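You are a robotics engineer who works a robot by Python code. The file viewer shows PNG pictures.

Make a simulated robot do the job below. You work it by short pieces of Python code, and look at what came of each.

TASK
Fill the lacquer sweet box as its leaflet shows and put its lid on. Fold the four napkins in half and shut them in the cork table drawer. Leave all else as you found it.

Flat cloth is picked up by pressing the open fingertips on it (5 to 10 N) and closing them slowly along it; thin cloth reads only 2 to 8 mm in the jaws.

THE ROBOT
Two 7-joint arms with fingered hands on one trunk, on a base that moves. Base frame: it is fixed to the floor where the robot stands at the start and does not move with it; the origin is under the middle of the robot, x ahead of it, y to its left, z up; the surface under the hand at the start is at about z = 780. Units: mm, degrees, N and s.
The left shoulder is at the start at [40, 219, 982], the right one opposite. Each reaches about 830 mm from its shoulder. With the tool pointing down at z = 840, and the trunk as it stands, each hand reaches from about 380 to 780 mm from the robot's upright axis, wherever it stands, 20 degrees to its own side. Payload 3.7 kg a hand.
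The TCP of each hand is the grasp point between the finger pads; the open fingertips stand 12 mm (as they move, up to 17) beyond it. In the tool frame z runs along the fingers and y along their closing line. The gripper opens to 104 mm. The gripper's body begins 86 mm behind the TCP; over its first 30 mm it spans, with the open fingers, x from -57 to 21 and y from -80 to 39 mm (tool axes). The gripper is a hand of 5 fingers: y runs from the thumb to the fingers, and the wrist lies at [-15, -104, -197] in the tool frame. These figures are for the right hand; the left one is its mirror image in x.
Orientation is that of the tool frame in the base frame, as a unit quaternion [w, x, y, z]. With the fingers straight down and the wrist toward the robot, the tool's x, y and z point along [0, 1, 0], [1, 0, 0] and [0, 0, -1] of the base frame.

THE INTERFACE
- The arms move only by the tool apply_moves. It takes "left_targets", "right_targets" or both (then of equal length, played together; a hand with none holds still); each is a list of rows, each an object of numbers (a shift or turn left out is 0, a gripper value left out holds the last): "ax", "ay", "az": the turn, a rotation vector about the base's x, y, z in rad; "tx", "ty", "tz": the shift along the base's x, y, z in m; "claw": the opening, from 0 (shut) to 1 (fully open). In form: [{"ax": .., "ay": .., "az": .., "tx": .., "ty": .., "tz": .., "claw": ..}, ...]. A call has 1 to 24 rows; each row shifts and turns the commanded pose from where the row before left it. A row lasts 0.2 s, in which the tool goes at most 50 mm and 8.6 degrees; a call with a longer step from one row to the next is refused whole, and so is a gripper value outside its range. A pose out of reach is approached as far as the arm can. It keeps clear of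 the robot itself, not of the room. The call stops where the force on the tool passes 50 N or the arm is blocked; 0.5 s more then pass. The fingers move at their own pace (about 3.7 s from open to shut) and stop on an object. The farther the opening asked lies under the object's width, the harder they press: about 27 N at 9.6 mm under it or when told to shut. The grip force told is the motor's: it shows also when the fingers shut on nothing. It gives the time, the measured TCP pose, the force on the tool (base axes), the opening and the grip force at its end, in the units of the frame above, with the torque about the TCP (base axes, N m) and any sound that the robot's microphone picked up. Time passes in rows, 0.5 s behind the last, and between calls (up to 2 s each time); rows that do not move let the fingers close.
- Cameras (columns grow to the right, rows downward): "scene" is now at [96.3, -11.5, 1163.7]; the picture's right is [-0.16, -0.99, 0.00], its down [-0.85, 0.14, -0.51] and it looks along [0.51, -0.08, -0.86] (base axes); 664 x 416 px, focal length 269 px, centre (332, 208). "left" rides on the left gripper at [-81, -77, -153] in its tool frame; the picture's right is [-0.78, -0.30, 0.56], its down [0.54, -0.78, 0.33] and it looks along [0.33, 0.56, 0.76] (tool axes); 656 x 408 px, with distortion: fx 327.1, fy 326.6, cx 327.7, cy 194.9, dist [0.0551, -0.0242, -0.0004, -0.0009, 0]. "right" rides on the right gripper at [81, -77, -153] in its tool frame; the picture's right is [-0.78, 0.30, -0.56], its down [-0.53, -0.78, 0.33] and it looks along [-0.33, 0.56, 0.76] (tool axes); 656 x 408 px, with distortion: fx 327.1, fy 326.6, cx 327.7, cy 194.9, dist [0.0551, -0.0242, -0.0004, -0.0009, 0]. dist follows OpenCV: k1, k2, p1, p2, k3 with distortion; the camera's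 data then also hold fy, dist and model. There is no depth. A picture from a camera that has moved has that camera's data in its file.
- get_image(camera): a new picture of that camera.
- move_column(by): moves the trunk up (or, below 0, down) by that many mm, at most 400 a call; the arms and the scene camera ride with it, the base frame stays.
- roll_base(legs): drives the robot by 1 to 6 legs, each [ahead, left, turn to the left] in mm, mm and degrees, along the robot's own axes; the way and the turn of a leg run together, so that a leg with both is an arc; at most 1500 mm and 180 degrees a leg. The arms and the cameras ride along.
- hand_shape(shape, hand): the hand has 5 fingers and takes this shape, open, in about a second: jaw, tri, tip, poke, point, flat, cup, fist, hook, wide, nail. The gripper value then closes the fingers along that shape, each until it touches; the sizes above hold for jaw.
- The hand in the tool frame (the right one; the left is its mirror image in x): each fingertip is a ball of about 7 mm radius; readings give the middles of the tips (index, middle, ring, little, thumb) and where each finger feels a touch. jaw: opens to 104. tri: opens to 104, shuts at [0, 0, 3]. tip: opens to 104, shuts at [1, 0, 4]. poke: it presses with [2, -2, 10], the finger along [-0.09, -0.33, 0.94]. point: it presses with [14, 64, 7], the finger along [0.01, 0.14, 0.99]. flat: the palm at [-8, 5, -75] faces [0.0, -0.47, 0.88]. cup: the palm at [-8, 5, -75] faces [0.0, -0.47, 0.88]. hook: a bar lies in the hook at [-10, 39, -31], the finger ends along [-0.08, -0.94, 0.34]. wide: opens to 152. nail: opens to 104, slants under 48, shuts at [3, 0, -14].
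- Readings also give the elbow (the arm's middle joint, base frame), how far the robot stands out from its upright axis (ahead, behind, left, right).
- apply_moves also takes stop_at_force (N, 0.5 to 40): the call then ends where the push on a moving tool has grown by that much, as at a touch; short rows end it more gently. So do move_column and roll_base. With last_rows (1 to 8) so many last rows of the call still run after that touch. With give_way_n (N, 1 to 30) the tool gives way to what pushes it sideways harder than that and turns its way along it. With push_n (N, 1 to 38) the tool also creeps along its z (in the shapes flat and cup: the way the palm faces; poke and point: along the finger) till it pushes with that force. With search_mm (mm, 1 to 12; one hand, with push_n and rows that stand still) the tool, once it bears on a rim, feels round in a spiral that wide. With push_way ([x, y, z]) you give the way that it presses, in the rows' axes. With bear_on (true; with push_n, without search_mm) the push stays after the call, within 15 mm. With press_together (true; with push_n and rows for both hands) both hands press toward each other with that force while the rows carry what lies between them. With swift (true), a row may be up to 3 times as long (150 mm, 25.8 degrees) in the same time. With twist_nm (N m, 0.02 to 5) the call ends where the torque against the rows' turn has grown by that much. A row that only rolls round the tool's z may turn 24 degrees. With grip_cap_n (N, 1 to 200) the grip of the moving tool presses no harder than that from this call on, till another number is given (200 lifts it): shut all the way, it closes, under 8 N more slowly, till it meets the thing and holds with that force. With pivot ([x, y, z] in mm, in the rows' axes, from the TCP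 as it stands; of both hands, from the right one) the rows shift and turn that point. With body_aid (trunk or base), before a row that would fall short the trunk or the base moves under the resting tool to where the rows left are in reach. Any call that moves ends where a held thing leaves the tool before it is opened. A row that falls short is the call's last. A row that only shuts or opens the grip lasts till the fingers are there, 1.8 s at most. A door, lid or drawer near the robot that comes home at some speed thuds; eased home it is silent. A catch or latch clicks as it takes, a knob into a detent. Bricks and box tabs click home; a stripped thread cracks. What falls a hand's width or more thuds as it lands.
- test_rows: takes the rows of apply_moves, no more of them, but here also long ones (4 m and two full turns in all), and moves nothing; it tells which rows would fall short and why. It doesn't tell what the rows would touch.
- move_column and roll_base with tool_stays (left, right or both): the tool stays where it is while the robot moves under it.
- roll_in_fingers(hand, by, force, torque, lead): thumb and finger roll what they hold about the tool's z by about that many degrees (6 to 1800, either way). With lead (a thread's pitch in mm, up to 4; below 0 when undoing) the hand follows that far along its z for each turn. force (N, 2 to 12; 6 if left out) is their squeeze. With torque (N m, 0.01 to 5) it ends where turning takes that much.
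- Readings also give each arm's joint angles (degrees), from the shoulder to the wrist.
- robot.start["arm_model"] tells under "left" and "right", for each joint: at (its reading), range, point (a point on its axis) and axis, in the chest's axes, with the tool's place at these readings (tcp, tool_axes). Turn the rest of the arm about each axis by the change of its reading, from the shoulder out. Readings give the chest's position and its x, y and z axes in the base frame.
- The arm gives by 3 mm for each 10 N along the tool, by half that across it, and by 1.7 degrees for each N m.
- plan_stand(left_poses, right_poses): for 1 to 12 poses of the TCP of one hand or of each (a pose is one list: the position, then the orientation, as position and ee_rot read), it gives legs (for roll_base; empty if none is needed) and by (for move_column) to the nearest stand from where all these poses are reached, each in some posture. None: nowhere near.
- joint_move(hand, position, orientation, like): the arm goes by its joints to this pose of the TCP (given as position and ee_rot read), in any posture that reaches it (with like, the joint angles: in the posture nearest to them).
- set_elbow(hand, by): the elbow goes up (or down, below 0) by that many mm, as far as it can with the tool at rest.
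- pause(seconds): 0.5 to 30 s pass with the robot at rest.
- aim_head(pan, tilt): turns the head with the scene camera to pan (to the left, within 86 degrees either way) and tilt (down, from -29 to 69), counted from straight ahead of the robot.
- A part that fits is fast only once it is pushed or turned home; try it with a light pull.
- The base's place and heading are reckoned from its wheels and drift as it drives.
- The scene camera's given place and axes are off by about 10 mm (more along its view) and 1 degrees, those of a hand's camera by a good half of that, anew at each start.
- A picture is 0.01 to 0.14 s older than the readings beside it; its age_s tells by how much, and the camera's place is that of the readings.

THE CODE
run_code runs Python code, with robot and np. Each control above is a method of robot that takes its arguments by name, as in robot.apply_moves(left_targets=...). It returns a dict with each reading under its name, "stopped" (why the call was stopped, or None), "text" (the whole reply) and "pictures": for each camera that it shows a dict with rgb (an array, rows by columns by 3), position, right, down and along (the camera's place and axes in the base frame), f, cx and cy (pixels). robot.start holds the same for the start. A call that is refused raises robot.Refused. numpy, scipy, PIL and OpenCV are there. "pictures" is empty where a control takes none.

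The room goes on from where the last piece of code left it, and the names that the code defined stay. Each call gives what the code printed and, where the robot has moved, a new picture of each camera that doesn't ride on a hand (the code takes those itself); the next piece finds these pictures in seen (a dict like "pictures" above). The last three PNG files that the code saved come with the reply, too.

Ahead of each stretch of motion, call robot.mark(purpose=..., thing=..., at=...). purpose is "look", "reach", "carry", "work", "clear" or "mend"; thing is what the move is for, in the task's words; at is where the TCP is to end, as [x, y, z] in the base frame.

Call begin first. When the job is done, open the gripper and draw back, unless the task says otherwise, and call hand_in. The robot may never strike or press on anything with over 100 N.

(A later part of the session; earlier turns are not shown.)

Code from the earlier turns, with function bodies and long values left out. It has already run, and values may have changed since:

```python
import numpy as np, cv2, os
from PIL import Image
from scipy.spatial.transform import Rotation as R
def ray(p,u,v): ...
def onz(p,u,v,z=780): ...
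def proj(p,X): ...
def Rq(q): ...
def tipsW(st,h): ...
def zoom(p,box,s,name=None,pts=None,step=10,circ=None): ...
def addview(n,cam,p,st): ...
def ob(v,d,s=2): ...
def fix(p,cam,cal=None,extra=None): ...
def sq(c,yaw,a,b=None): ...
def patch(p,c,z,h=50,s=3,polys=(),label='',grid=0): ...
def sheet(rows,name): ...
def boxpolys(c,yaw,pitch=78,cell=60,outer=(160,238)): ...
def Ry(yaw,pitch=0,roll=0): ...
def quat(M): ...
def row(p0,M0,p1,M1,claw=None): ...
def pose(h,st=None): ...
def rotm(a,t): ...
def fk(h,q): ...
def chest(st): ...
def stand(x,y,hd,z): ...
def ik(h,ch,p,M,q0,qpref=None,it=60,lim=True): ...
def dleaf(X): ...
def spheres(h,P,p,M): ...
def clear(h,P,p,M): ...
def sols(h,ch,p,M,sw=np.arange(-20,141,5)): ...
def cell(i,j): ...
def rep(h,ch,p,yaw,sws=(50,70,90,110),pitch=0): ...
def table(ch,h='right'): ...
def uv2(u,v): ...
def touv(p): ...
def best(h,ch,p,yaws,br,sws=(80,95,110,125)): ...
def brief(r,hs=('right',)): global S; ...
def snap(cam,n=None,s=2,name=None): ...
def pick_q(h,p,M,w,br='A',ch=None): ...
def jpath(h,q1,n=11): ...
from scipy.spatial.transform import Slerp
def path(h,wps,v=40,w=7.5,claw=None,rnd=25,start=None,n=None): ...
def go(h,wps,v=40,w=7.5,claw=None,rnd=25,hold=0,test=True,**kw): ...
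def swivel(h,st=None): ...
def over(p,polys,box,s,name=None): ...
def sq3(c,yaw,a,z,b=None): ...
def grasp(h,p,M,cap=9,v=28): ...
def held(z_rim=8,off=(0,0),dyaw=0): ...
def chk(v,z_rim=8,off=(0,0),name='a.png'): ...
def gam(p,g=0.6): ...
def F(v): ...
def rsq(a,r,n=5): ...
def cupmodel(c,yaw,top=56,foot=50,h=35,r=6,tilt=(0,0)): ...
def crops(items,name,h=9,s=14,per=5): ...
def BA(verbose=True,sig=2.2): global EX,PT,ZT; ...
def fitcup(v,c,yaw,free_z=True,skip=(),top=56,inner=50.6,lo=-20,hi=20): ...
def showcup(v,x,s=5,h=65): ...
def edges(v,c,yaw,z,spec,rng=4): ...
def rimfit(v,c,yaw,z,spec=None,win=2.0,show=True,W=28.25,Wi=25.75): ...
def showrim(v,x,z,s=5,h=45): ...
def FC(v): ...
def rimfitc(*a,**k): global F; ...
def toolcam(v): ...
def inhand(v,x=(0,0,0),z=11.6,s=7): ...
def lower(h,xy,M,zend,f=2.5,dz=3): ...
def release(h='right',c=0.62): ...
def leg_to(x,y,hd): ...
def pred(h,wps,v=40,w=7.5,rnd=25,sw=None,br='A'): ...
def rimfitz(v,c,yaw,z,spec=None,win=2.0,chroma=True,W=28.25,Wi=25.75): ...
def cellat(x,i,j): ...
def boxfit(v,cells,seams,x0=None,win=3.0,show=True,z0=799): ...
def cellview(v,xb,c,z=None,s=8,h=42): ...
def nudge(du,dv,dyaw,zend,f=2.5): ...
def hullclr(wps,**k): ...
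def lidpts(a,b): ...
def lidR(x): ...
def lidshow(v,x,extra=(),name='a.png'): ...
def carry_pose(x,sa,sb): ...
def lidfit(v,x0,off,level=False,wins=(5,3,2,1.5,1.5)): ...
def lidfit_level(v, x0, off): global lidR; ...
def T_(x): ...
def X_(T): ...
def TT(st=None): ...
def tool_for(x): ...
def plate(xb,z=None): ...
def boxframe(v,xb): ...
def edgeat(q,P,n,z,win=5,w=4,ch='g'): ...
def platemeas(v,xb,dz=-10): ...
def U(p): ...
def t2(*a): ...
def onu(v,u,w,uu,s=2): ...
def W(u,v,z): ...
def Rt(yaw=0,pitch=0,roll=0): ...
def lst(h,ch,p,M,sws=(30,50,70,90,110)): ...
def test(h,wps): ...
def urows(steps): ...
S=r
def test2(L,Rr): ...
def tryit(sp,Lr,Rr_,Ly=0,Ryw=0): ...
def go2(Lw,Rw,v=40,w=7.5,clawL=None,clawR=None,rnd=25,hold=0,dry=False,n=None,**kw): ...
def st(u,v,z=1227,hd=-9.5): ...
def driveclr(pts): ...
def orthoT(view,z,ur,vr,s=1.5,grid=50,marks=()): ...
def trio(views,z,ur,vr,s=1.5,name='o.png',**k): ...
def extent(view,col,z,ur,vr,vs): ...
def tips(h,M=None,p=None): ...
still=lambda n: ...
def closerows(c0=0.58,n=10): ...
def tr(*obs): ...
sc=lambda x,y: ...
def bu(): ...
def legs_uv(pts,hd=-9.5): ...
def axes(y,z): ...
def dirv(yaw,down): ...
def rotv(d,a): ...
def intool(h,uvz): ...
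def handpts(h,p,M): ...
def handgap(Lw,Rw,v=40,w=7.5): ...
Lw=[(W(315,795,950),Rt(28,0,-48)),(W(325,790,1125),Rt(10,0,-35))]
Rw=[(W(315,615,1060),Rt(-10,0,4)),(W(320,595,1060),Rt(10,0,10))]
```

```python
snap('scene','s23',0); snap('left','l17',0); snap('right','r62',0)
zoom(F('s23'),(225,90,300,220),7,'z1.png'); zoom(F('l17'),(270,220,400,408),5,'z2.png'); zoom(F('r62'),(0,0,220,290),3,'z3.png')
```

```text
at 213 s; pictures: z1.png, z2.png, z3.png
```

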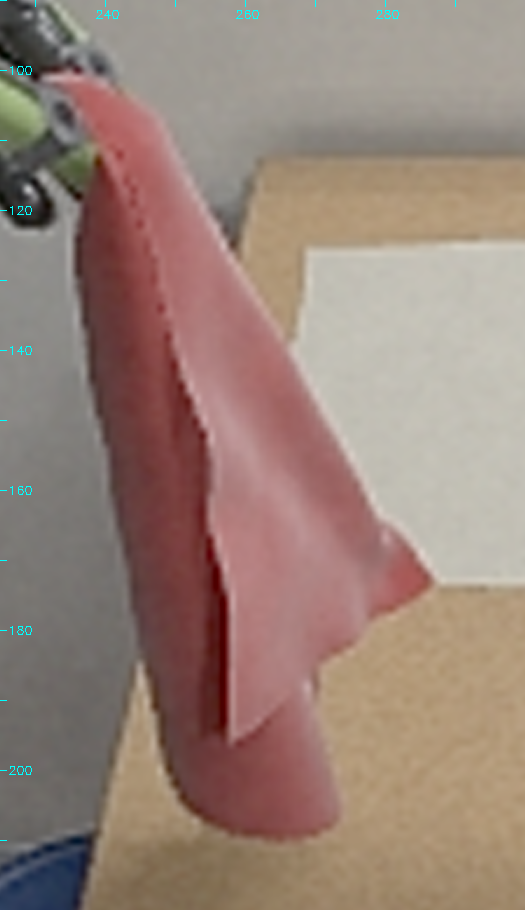

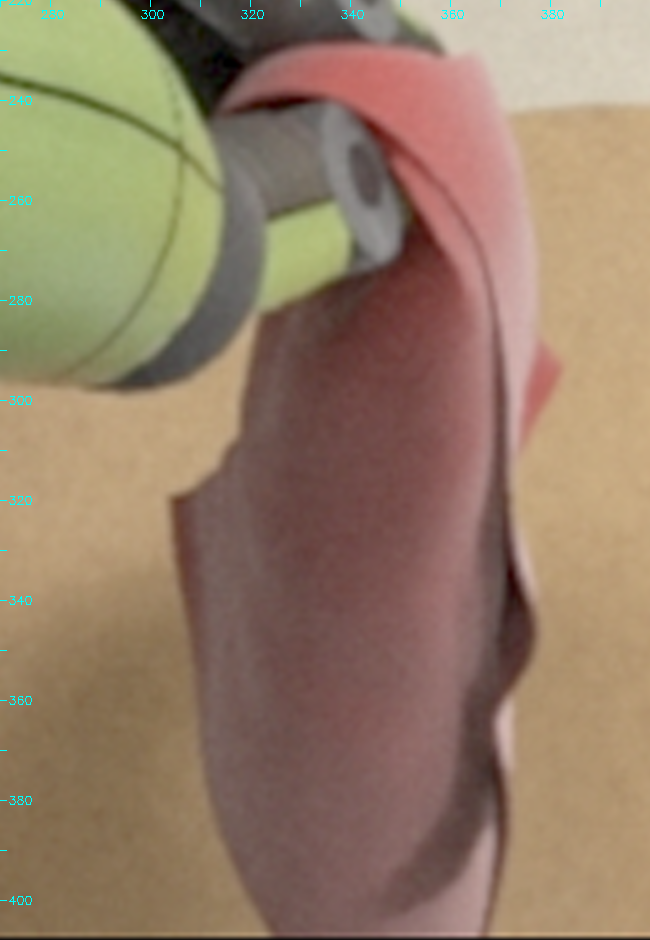

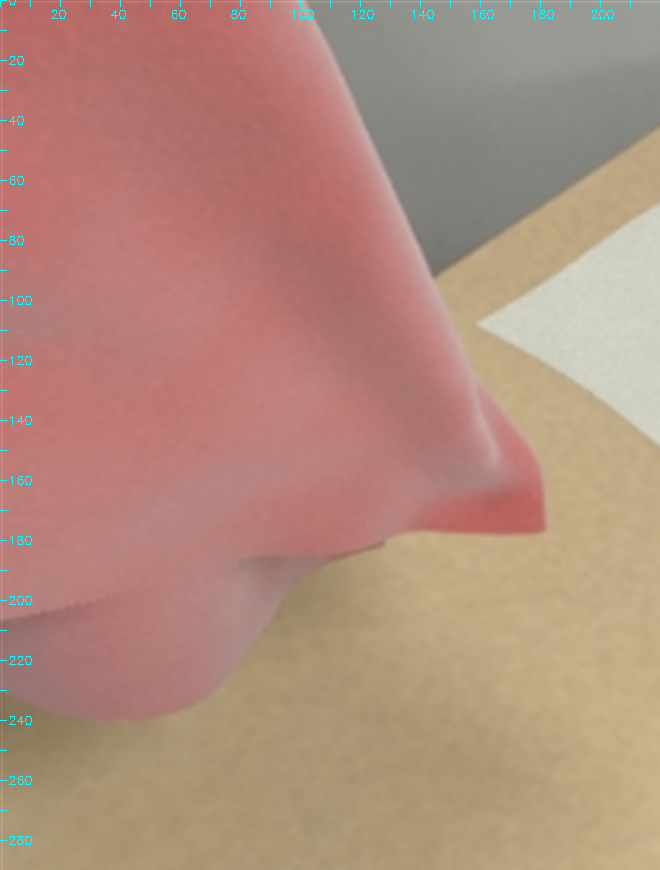

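```python
def onsph(vw,x,y,c,r):
    o,d=ray(F(vw),x,y); b=(o-c)@d; disc=b*b-((o-c)@(o-c)-r*r)
    return [U(o+d*t) for t in (-b-np.sqrt(max(disc,0)),-b+np.sqrt(max(disc,0)))],disc
pl,Ml=pose('left')
for r_ in (215,230): print(onsph('s23',258,196,pl,r_),onsph('s22',267,194,pl,r_))
print('c1',tr(('s23',287,173),('r62',181.5,176)),tr(('s22',273.5,171.5),('l17',382.5,294)))
for ly in (10,35,50):
    print(ly,lst('left',chest(S),W(350,740,1135),Rt(ly,0,-35),(50,70,90)))
for yaw in (25,40,55):
    for dn in (20,35):
        M=axes(dirv(yaw-90,0),dirv(yaw,dn)); print(yaw,dn,'rot %.0f'%np.degrees(R.from_matrix(M@pose('right')[1].T).magnitude()),lst('right',chest(S),W(280,670,945),M,(30,50,70)))
```

```text
([array([ 124.,  715., 1135.]), array([300., 795., 911.])], np.float64(21879.44551346323)) ([array([ 129.,  704., 1134.]), array([307., 774., 911.])], np.float64(21577.659677646356))
([array([ 112.,  710., 1151.]), array([313., 801., 895.])], np.float64(28554.44551346323)) ([array([ 116.,  699., 1150.]), array([320., 779., 895.])], np.float64(28252.659677646356))
c1 (array([366., 727., 923.]), [2.8, 2.8]) (array([337., 746., 967.]), [8.8, 8.8])
10 50:[59, 38, -36, 109, 55, -82, 70] 70:[75, 49, -59, 109, 63, -68, 78] 90:[99, 53, -90, 109, 71, -53, 86]
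35 50:[61, 31, -40, 116, 33, -100, 95] 70:[76, 42, -61, 116, 44, -89, 109] 90:[98, 46, -88, 116, 53, -76, 120]
50 50:[63, 25, -44, 115, 23, -113, 106] 70:[78, 35, -63, 115, 37, -104, 122] 90:[97, 39, -87, 115, 49, -92, 135]
25 20 rot 93 30:[26, 2, -72, 98, -49, -94, 154] 50:[40, 4, -86, 98, -34, -104, 166]
25 35 rot 85 30:[30, -2, -68, 100, -37, -103, 140] 50:[44, 2, -81, 100, -20, -110, 154] 70:[59, 3, -96, 100, -2, -113, 171]
40 20 rot 83 30:[22, 10, -66, 107, -44, -76, 147] 50:[37, 14, -82, 107, -35, -86, 160]
40 35 rot 73 30:[26, 6, -64, 109, -31, -88, 130] 50:[41, 11, -78, 109, -19, -95, 145] 70:[57, 12, -94, 109, -6, -99, 162]
55 20 rot 73 30:[18, 16, -57, 111, -33, -56, 135] 50:[33, 23, -75, 111, -31, -65, 152] 70:[50, 24, -94, 111, -26, -73, 168]
55 35 rot 63 30:[23, 12, -57, 113, -20, -72, 117] 50:[38, 19, -73, 113, -14, -78, 135] 70:[55, 22, -91, 113, -7, -81, 152]
at 213 s; pictures: none, as the robot has not moved
```

```python
MLh=Rt(42,0,-18); Lw=[(W(360,745,1130),MLh)]
dD=dirv(38,25); MD=axes(dirv(-52,0),dD); pre=np.array([335,730,912.])-135*dD
Rw=[(W(*pre),MD)]
print(lst('left',chest(S),*Lw[-1],(70,90,100)),'\n',lst('right',chest(S),*Rw[-1],(30,50,70))); handgap(Lw,Rw,30)
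go2(Lw,Rw,v=30,w=8,dry=True)
```

```text
70:[82, 30, -64, 103, 45, -107, 103] 90:[100, 34, -86, 103, 59, -95, 113] 100:[109, 34, -98, 103, 65, -87, 117] 
 30:[23, 11, -70, 118, -41, -90, 140] 50:[39, 15, -85, 118, -31, -100, 154] 70:[56, 14, -100, 118, -17, -108, 171]
gap [127, 124, 123, 126, 132, 135, 140, 147, 152, 159, 171, 177] 
dist [203, 198, 195, 192, 192, 193, 195, 198, 203, 209, 216, 220]
rows 12 min cam dist 174 every row is in reach
at 215 s; pictures: scene
```

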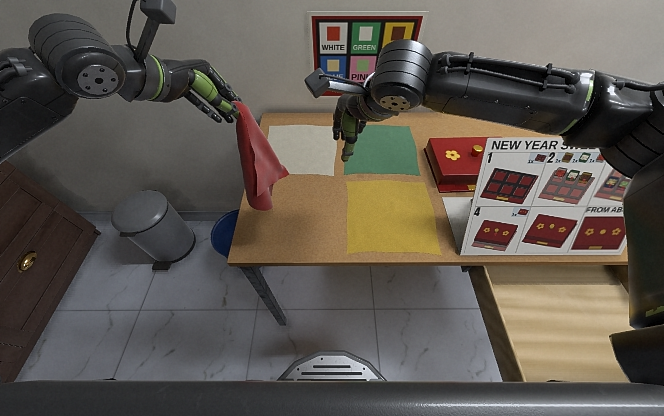

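```python
dD=dirv(48,25); MD=axes(dirv(-42,0),dD); pre=np.array([335,730,912.])-135*dD; Rw=[(W(*pre),MD)]
go2(Lw,Rw,v=20,w=6,hold=6)
snap('scene','s24',2,'scene.png'); snap('left','l18',1,'left.png'); snap('right','r63',2,'right.png'); print(S['left_fingertips'])
```

```text
rows 20 min cam dist 177 every row is in reach
t 219.3 stopped: None
left [ 478.4  674.7 1129.9] ypr [ 32.4   0.2 -18. ] F [0.5, 0.3, -0.4] T [-0.02, 0.04, -0.03] w 0.0 g 9.6 
   q [92.6, 33.3, -76.9, 102.7, 54.1, -100.1, 109.3] elb [277.0, 958.9, 1244.1] clr 440/3
right [354.6 589.1 969.4] ypr [-51.5   0.2  64.9] F [-0.4, 0.0, -0.3] T [0.01, -0.09, -0.01] w 46.4 g 0.1 
   q [43.6, 25.0, -85.4, 122.2, -23.6, -87.2, 154.9] elb [92.1, 268.0, 1013.9] clr 189/0
   left_mean force : [0.63, 0.19, -0.47]
   right_mean force : [-0.27, 0.07, -0.26]
   left joints allow a turn about the tool's z of : [240.0, -90.0]
   right joints allow a turn about the tool's z of : [90.0, -230.0]
   base [-98.4, 638.1, -9.2] chest [-92.6, 638.0, 1226.8]
[[-6.0, 3.3, 6.0], [10.7, 4.0, 4.1], [28.3, 0.4, -0.4], [43.4, 2.1, -12.7], [1.6, -6.8, 3.6]]
at 220 s; pictures: scene, scene.png, left.png, right.png
```

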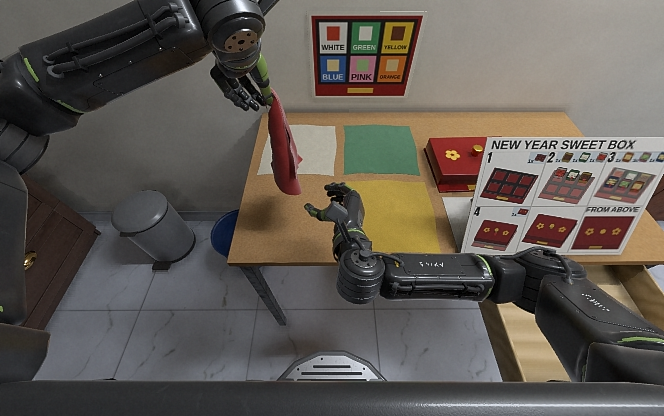

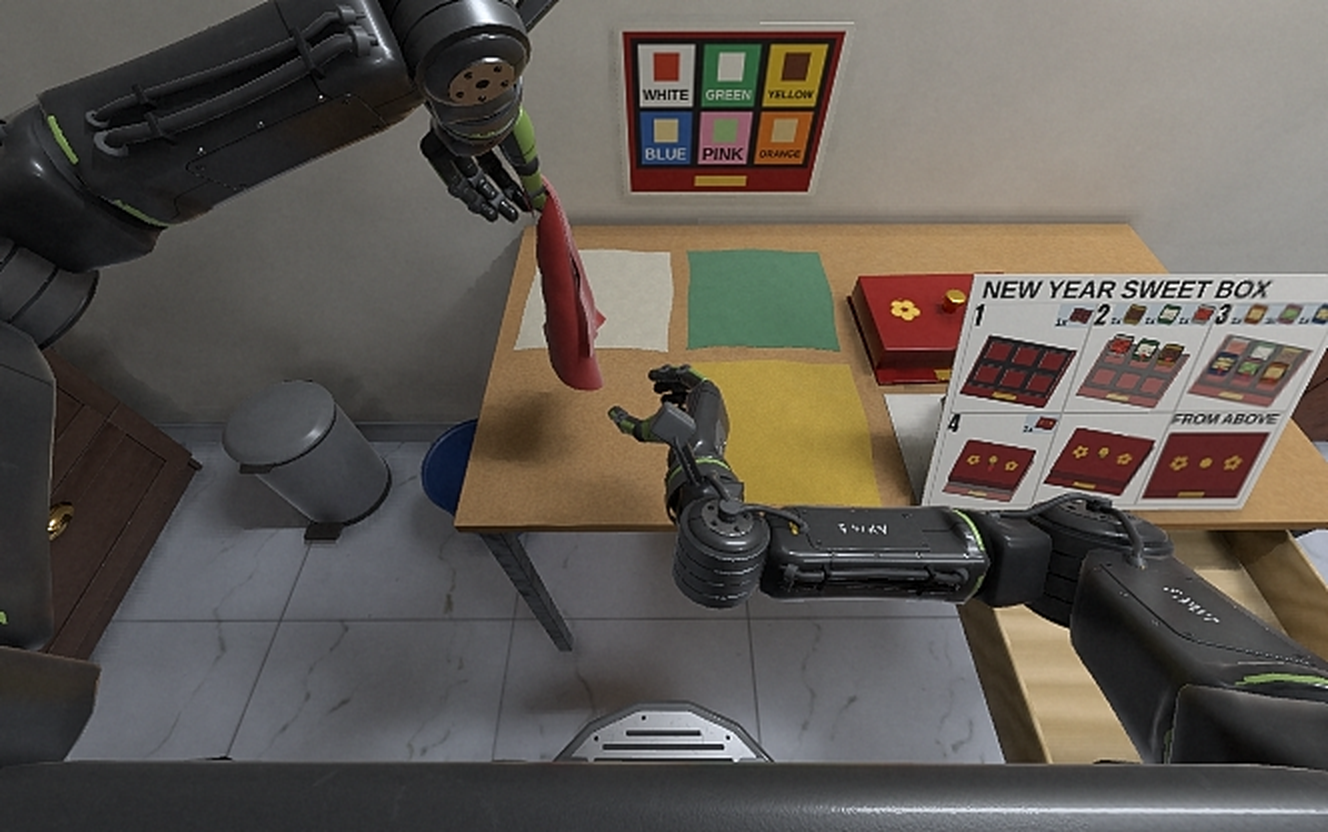

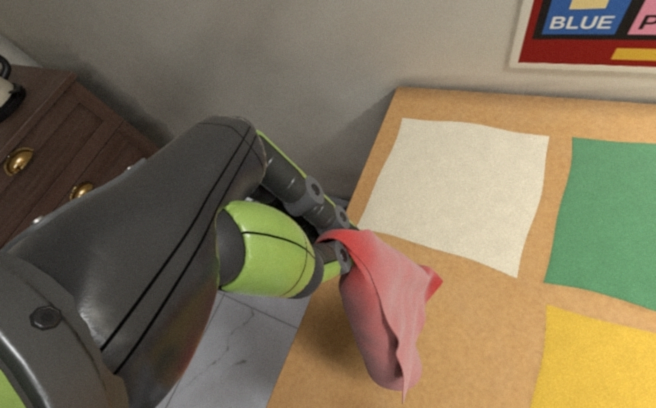

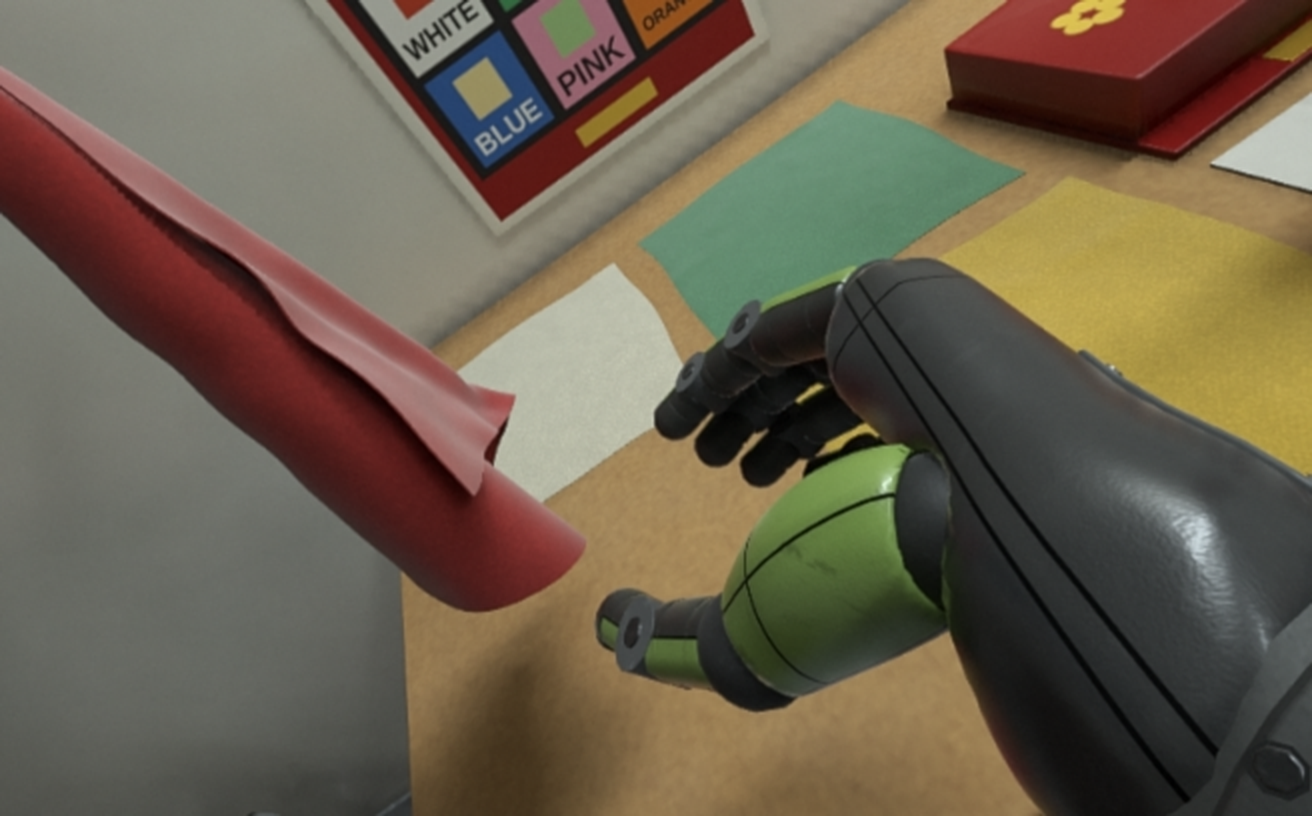

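```python
ims=[];ims2=[]
for i in range(4):
    snap('right','ra%d'%i,0); snap('left','la%d'%i,0)
    ims.append(zoom(F('ra%d'%i),(150,130,320,320),2.4)); ims2.append(zoom(F('la%d'%i),(310,218,480,408),2.4))
Image.fromarray(np.vstack([np.hstack(ims),np.hstack(ims2)])).save('z1.png')
```

```text
at 220 s; pictures: z1.png
```

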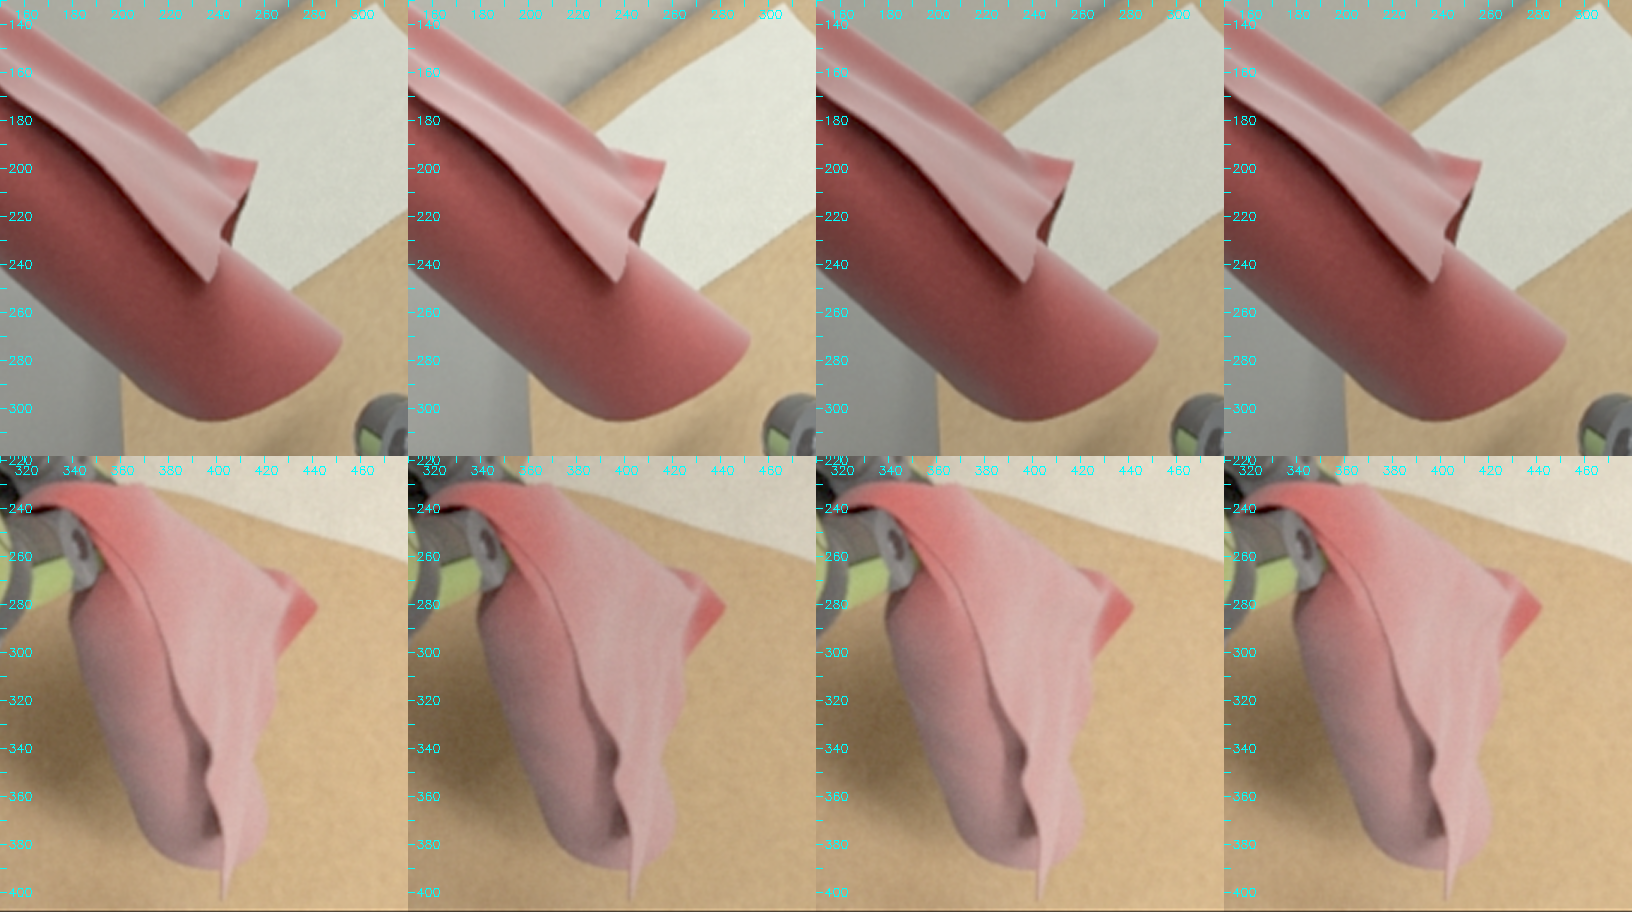

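```python
snap('scene','s25',0)
print('D',tr(('ra3',236.5,247.5),('la3',403,404)))
print('kink',tr(('ra3',257,197),('la3',442,281)))
print('edge bump',tr(('ra3',192,195),('la3',396,352)), tr(('ra3',140,155),('la3',398,342)))
print('flute bottom',tr(('ra3',292,272),('la3',420,362)),tr(('ra3',245,305),('la3',385,388)),tr(('ra3',275,293),('la3',405,390)))
zoom(F('s25'),(260,85,320,205),7,'z1.png')
for nm,(x,y) in {'D':(403,404),'fluteR':(420,365),'fluteRear':(400,390),'fluteL':(368,368)}.items():
    print(nm,[U(np.array(onz(F('la3'),x,y,z))) for z in (910,870)])
```

```text
D (array([293., 695., 980.]), [4.1, 4.1])
kink (array([413., 695., 926.]), [5.0, 5.0])
edge bump (array([ 327.,  705., 1012.]), [7.2, 7.2]) (array([ 331.,  705., 1050.]), [3.4, 3.4])
flute bottom (array([330., 697., 892.]), [4.1, 4.1]) (array([293., 722., 931.]), [0.4, 0.4]) (array([300., 704., 917.]), [1.5, 1.5])
D [array([287., 704., 910.]), array([284., 707., 870.])]
fluteR [array([326., 699., 910.]), array([327., 701., 870.])]
fluteRear [array([297., 711., 910.]), array([295., 714., 870.])]
fluteL [array([301., 747., 910.]), array([300., 754., 870.])]
at 220 s; pictures: z1.png
```

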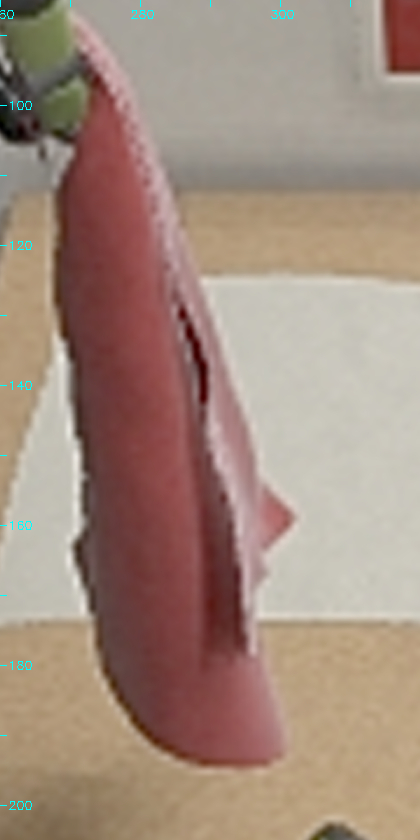

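```python
print('D',tr(('ra3',236.5,247.5),('s25',296,178.8)),tr(('la3',403,404),('s25',296,178.8)))
dD=dirv(32,20); MD=axes(dirv(-58,0),dD); G=np.array([310,697,986.]); pre=G-55*dirv(25,12)
print(pre,lst('right',chest(S),W(*G),MD,(30,50)))
go('right',[(W(*pre),MD)],v=20,w=6,claw=0.28,hold=2)
snap('right','r64',2,'right.png'); snap('left','l19',0); snap('scene','s26',0)
Image.fromarray(np.hstack([zoom(F('l19'),(330,258,500,408),5),zoom(F('s26'),(265,130,340,205),10)])).save('z1.png')
```

```text
D (array([302., 695., 973.]), [0.5, 0.5]) (array([293., 696., 983.]), [2.6, 2.6])
[261.2 674.3 997.4] 30:[30, -1, -66, 99, -43, -87, 146] 50:[44, 4, -80, 99, -31, -96, 158]
t 221.0 stopped: None
right [369.4 621.6 996.7] ypr [-67.3  -0.2  69.8] F [-0.4, 0.1, -0.5] T [-0.01, -0.1, -0.01] w 29.4 g 0.1 
   q [33.3, 6.0, -76.1, 111.3, -40.3, -99.3, 148.8] elb [82.0, 372.9, 966.1] clr 207/0
   left_mean force : [0.48, 0.08, -0.32]
   right_mean force : [-0.32, 0.09, -0.31]
   right joints allow a turn about the tool's z of : [50.0, -270.0]
   base [-98.4, 638.1, -9.2] chest [-92.7, 638.6, 1228.0]
at 221 s; pictures: scene, right.png, z1.png
```

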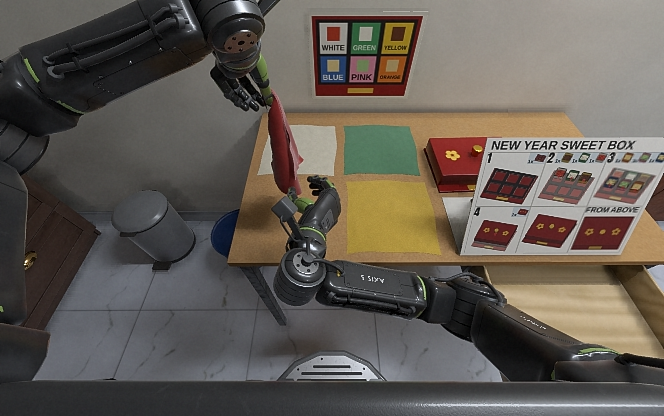

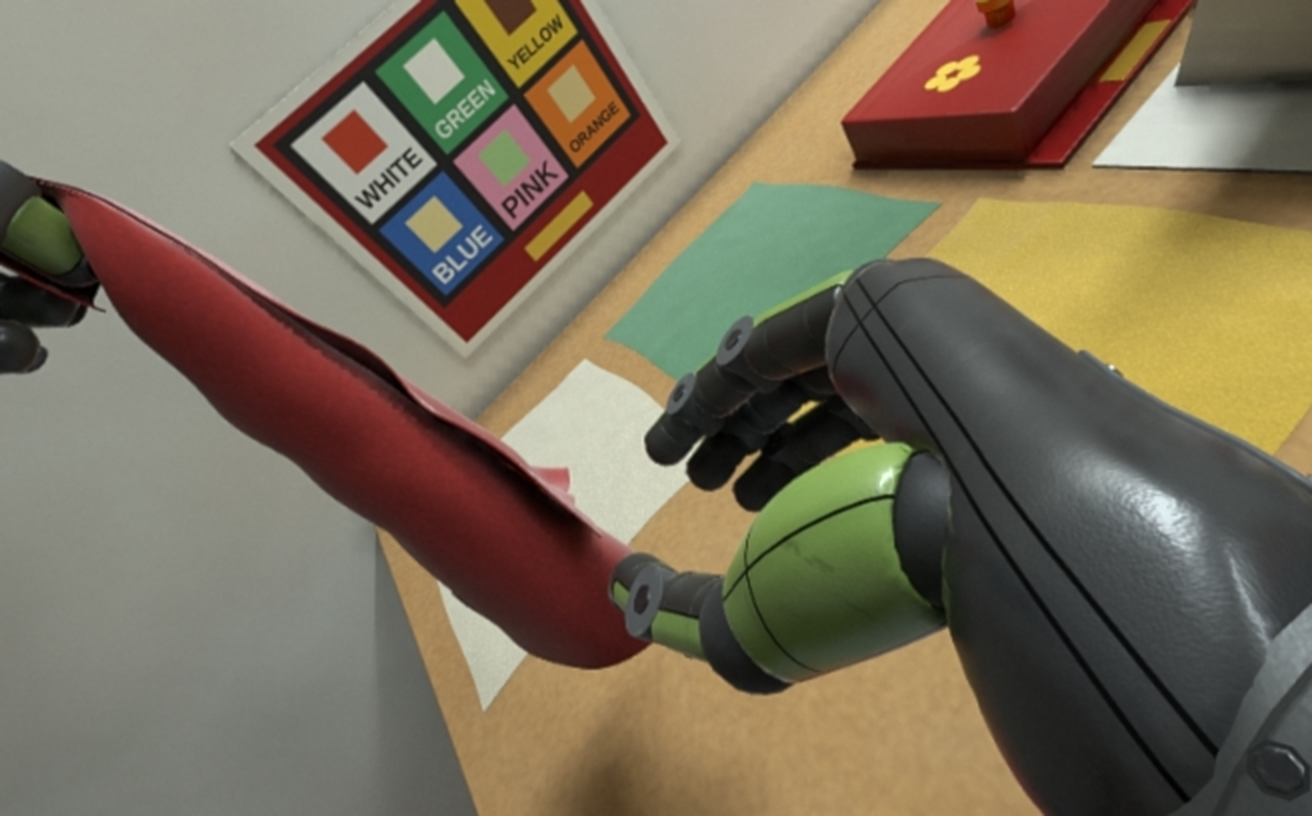

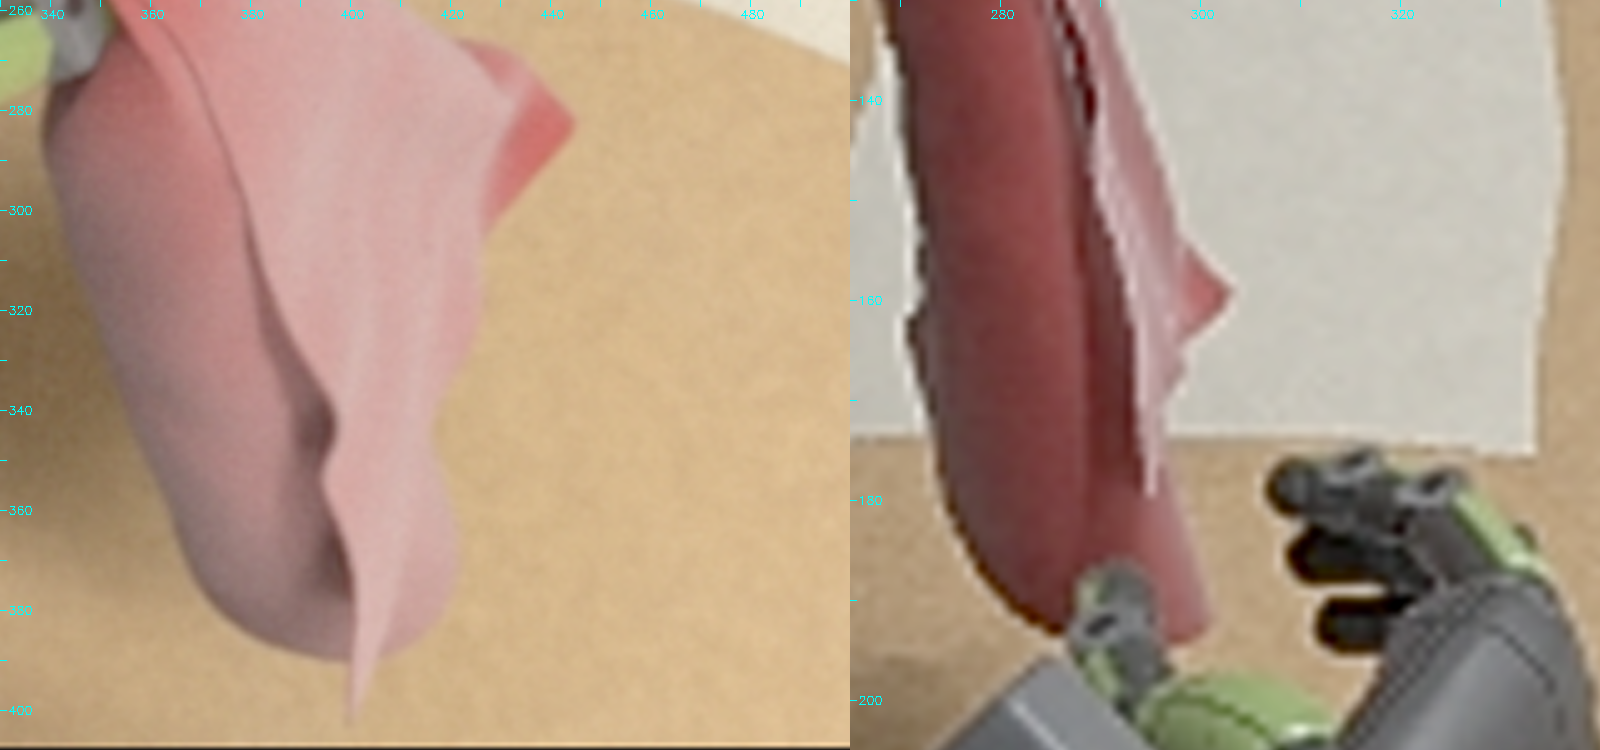

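```python
zoom(F('r64'),(240,210,350,320),8,'z1.png')
X,e=tr(('ra3',236.5,247.5),('r64',302,268)); print(X,e,intool('right',X))
X,e=tr(('s26',295,179.6),('r64',302,268)); print(X,e,intool('right',X))
X,e=tr(('l19',400,403),('r64',302,268)); print(X,e,intool('right',X))
T=np.array(S['right_fingertips']); p,M=pose('right'); print(proj(F('s26'),p+T@M.T).round(1), proj(F('r64'),p+T@M.T).round(1))
print('left tip in right cam',proj(F('r64'),pose('left')[0]+np.array(S['left_fingertips'])@pose('left')[1].T).round(1))
```

```text
[297. 693. 976.] [0.9, 0.9] [-5.6  2.6 44.6]
[288. 694. 985.] [2.1, 2.1] [ 0.4 -3.  34.9]
[292. 698. 980.] [4.7, 4.7] [-2.4 -4.2 41.8]
[[311.  178.7]
 [313.1 185.4]
 [315.9 192.1]
 [320.6 199.7]
 [293.5 189.6]] [[330.6 220.7]
 [352.  233.9]
 [375.2 243.8]
 [406.6 249.1]
 [316.  293. ]]
left tip in right cam [[ 26.5 137.5]
 [  9.  162.2]
 [-15.1 186.8]
 [-67.5 207.4]
 [ 22.6 140.8]]
at 221 s; pictures: z1.png
```

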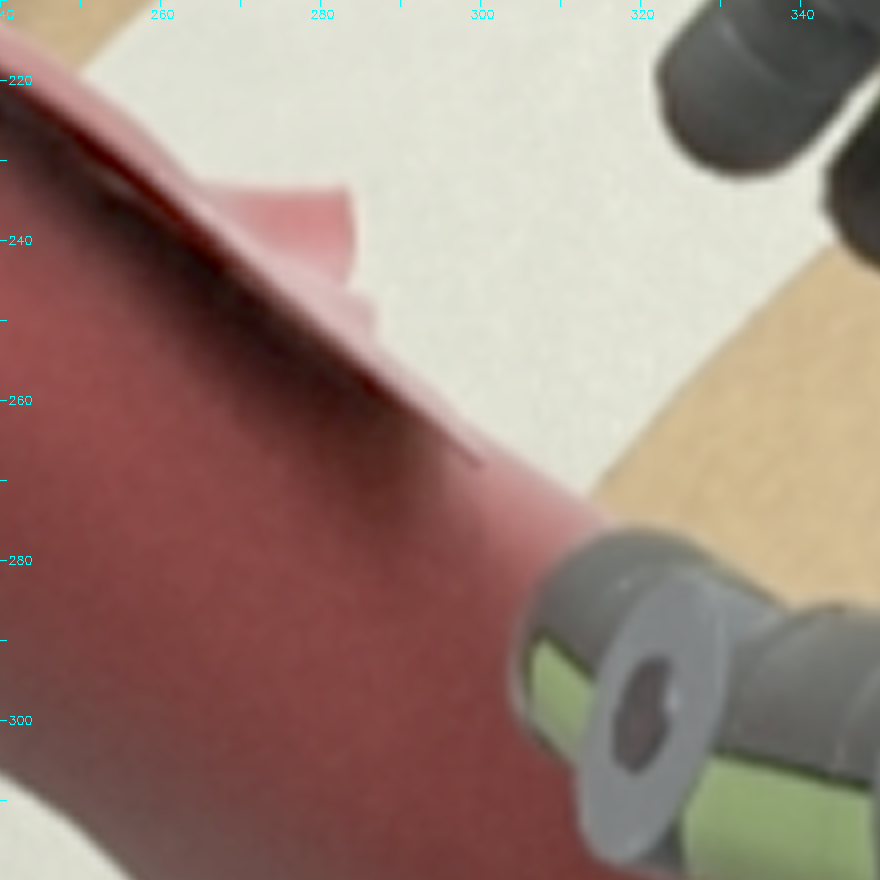

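```python
G=np.array([312,694,984.])
go('right',[(W(285,688,990),MD),(W(*G),MD)],v=12,rnd=10)
snap('right','r65',0); snap('left','l20',0)
r=brief(robot.apply_moves(right_targets=[dict(claw=0.0)]+still(2),grip_cap_n=10),('right',))
snap('right','r66',0); snap('left','l21',0); print(S['right_fingertips'])
Image.fromarray(np.vstack([np.hstack([zoom(F(a),(220,160,420,340),3),zoom(F(b),(310,228,510,408),3)]) for a,b in (('r65','l20'),('r66','l21'))])).save('z1.png')
```

```text
t 223.2 stopped: None
right [422.3 633.6 984.5] ypr [-67.3  -0.1  70.4] F [-0.4, 0.1, -0.3] T [-0.01, -0.07, -0.02] w 29.4 g 0.0 
   q [36.3, 2.7, -73.2, 99.5, -37.6, -91.3, 152.4] elb [98.9, 388.1, 975.2] clr 207/0
   right joints allow a turn about the tool's z of : [50.0, -230.0]
   base [-98.4, 638.1, -9.2] chest [-92.6, 638.9, 1227.5]
t 225.9 stopped: None
right [422.3 633.5 984.4] ypr [-67.3  -0.1  70.4] F [-0.3, 0.2, 0.0] T [-0.01, -0.08, -0.02] w 0.0 g 10.4 
   q [36.3, 2.7, -73.2, 99.5, -37.6, -91.3, 152.4] elb [98.9, 388.1, 975.2] clr 207/0
   left_mean force : [0.47, 0.15, -0.24]
   right_mean force : [-0.3, 0.17, -0.22]
   right joints allow a turn about the tool's z of : [50.0, -230.0]
   base [-98.4, 638.1, -9.2] chest [-92.5, 638.9, 1227.5]
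[[6.1, 3.2, 3.5], [-11.2, 1.1, 4.9], [-26.7, -0.8, 0.3], [-43.5, 2.2, -11.7], [0.0, -7.2, 3.2]]
at 226 s; pictures: scene, z1.png
```

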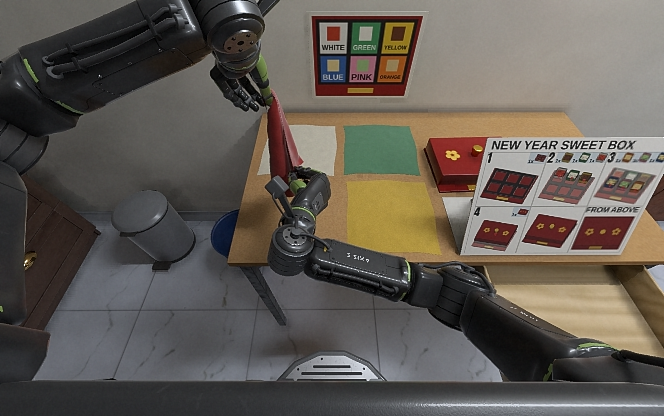

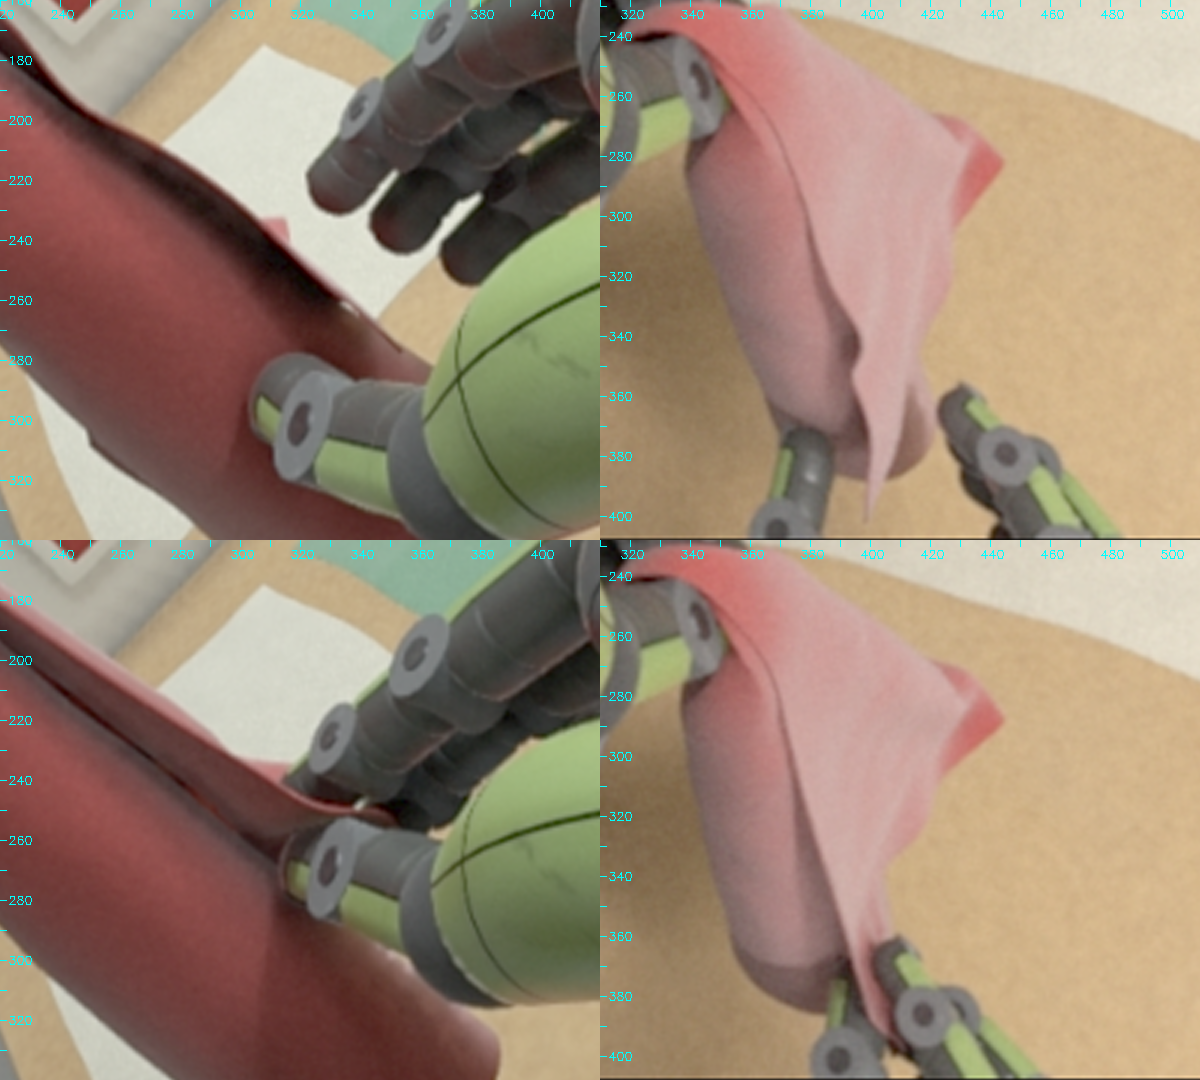

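```python
ML=Rt(-8,0,-2); MR=Rt(8,0,2)
sl=lambda A,B_,t:Slerp([0,1],R.from_matrix([A,B_]))(t).as_matrix()
Lw=[(W(315,735,1110),sl(pose('left')[1],ML,0.5)),(W(255,690,1060),ML)]
Rw=[(W(285,590,1015),sl(pose('right')[1],MR,0.5)),(W(258,495,1060),MR)]
handgap(Lw,Rw,25,6.5); pred('right',Rw)
print(lst('left',chest(S),*Lw[-1],(50,70,90)),'\n',lst('right',chest(S),*Rw[-1],(30,50,70)))
go2(Lw,Rw,v=25,w=6.5,dry=True)
```

```text
gap [112, 106, 101, 98, 97, 97, 95, 82, 67, 53, 39, 28, 20, 16, 15, 16] 
dist [160, 158, 158, 159, 161, 165, 169, 171, 173, 174, 175, 177, 181, 186, 191, 195]
clearance [(228, 203), (222, 197), (218, 194), (216, 194), (214, 194), (212, 195), (208, 195), (203, 194), (198, 193), (192, 191), (187, 189), (182, 187), (None, 186), (None, 185)]
50:[57, 25, -46, 122, 39, -109, 55] 70:[73, 34, -65, 122, 50, -96, 68] 90:[93, 38, -88, 122, 59, -82, 78] 
 50:[54, 32, -41, 124, 42, -107, 50] 70:[71, 43, -61, 124, 53, -93, 63]
rows 16 min cam dist 66 every row is in reach
at 227 s; pictures: scene
```

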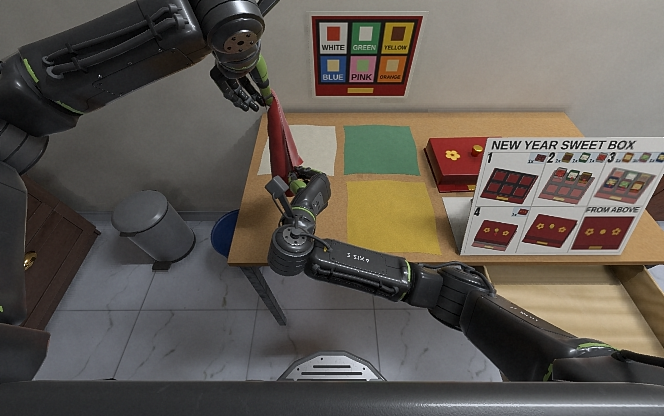

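```python
ML=Rt(-8,0,-4); MR=Rt(8,0,4); Lw[-1]=(Lw[-1][0],ML); Rw[-1]=(Rw[-1][0],MR)
go2(Lw,Rw,v=25,w=6.5,hold=3)
snap('scene','s27',2,'scene.png'); snap('left','l22',1,'left.png'); snap('right','r67',1,'right.png'); print(S['left_fingertips'],S['right_fingertips'])
```

```text
rows 18 min cam dist 75 every row is in reach
t 231.3 stopped: None
left [ 365.4  636.5 1060.4] ypr [-17.3  -0.3  -3.9] F [0.1, 0.1, 0.3] T [-0.01, 0.03, -0.01] w 0.0 g 10.2 
   q [88.0, 38.9, -81.7, 122.4, 57.1, -83.6, 76.7] elb [264.8, 986.9, 1222.0] clr 402/3
right [ 336.4  445.2 1059.7] ypr [-1.5 -0.2  4. ] F [-0.3, 0.2, -0.3] T [-0.01, -0.07, -0.01] w 0.0 g 9.7 
   q [71.1, 44.0, -61.9, 124.5, 53.8, -90.6, 64.0] elb [101.9, 172.9, 1158.9] clr 188/2
   left_mean force : [0.11, -0.09, 0.17]
   right_mean force : [-0.21, 0.23, -0.31]
   left joints allow a turn about the tool's z of : [220.0, -110.0]
   right joints allow a turn about the tool's z of : [140.0, -220.0]
   base [-98.4, 638.1, -9.2] chest [-92.7, 637.3, 1227.5]
[[-5.8, 2.9, 3.8], [10.7, 4.0, 4.1], [28.3, 0.4, -0.4], [43.4, 2.1, -12.7], [1.6, -6.8, 3.6]] [[6.1, 3.2, 3.5], [-11.2, 1.1, 4.9], [-26.7, -0.8, 0.3], [-43.5, 2.2, -11.7], [0.0, -7.2, 3.2]]
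at 232 s; pictures: scene, scene.png, left.png, right.png
```

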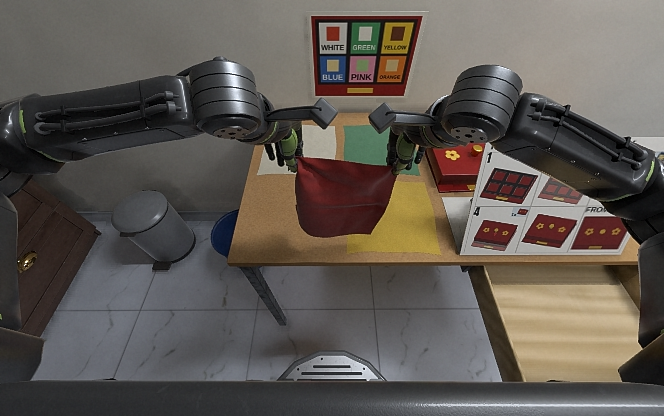

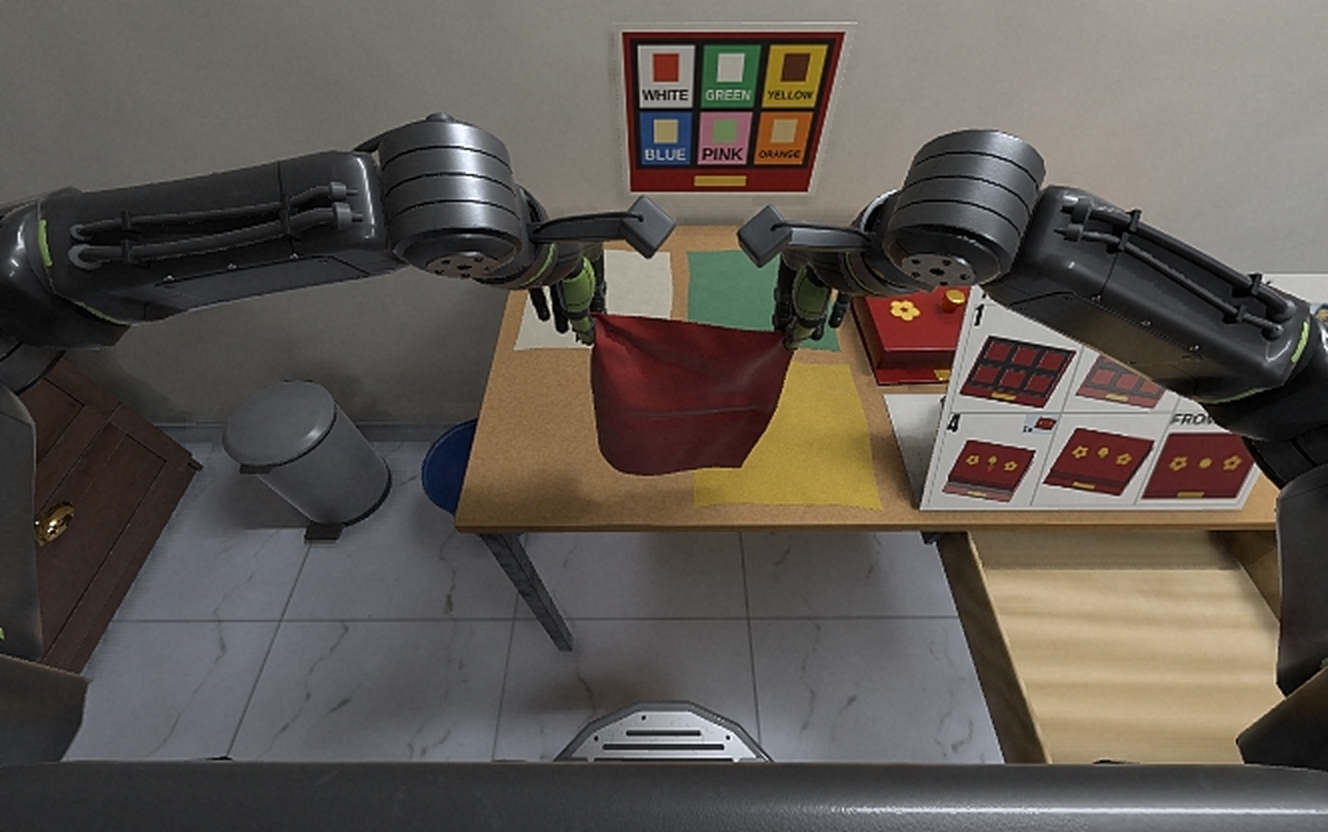

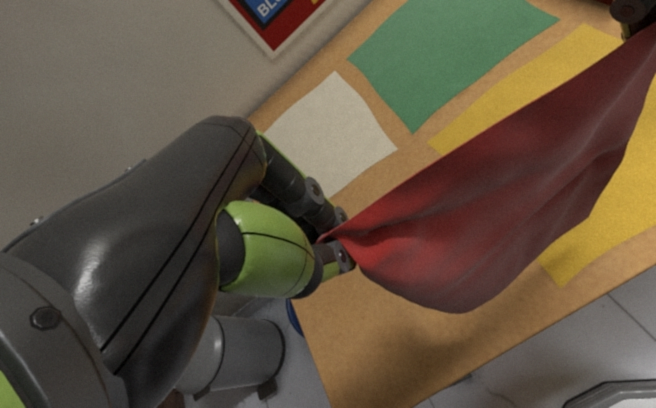

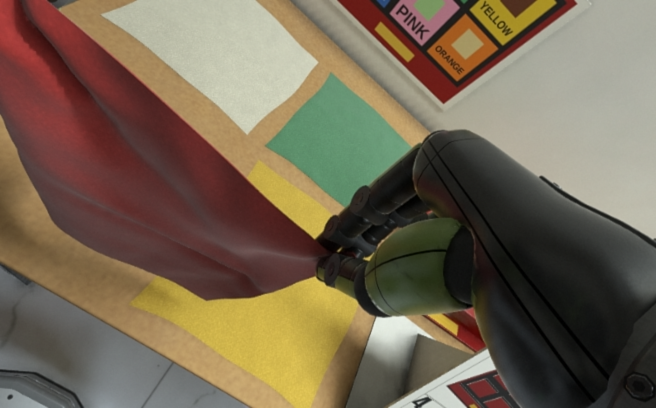

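```python
snap('scene','s28',0); snap('left','l23',0); snap('right','r68',0)
zoom(F('s28'),(280,145,410,250),8,'z1.png'); zoom(F('l23'),(300,20,656,330),3,'z2.png'); zoom(F('r68'),(0,0,360,320),3,'z3.png')
```

```text
at 232 s; pictures: z1.png, z2.png, z3.png
```

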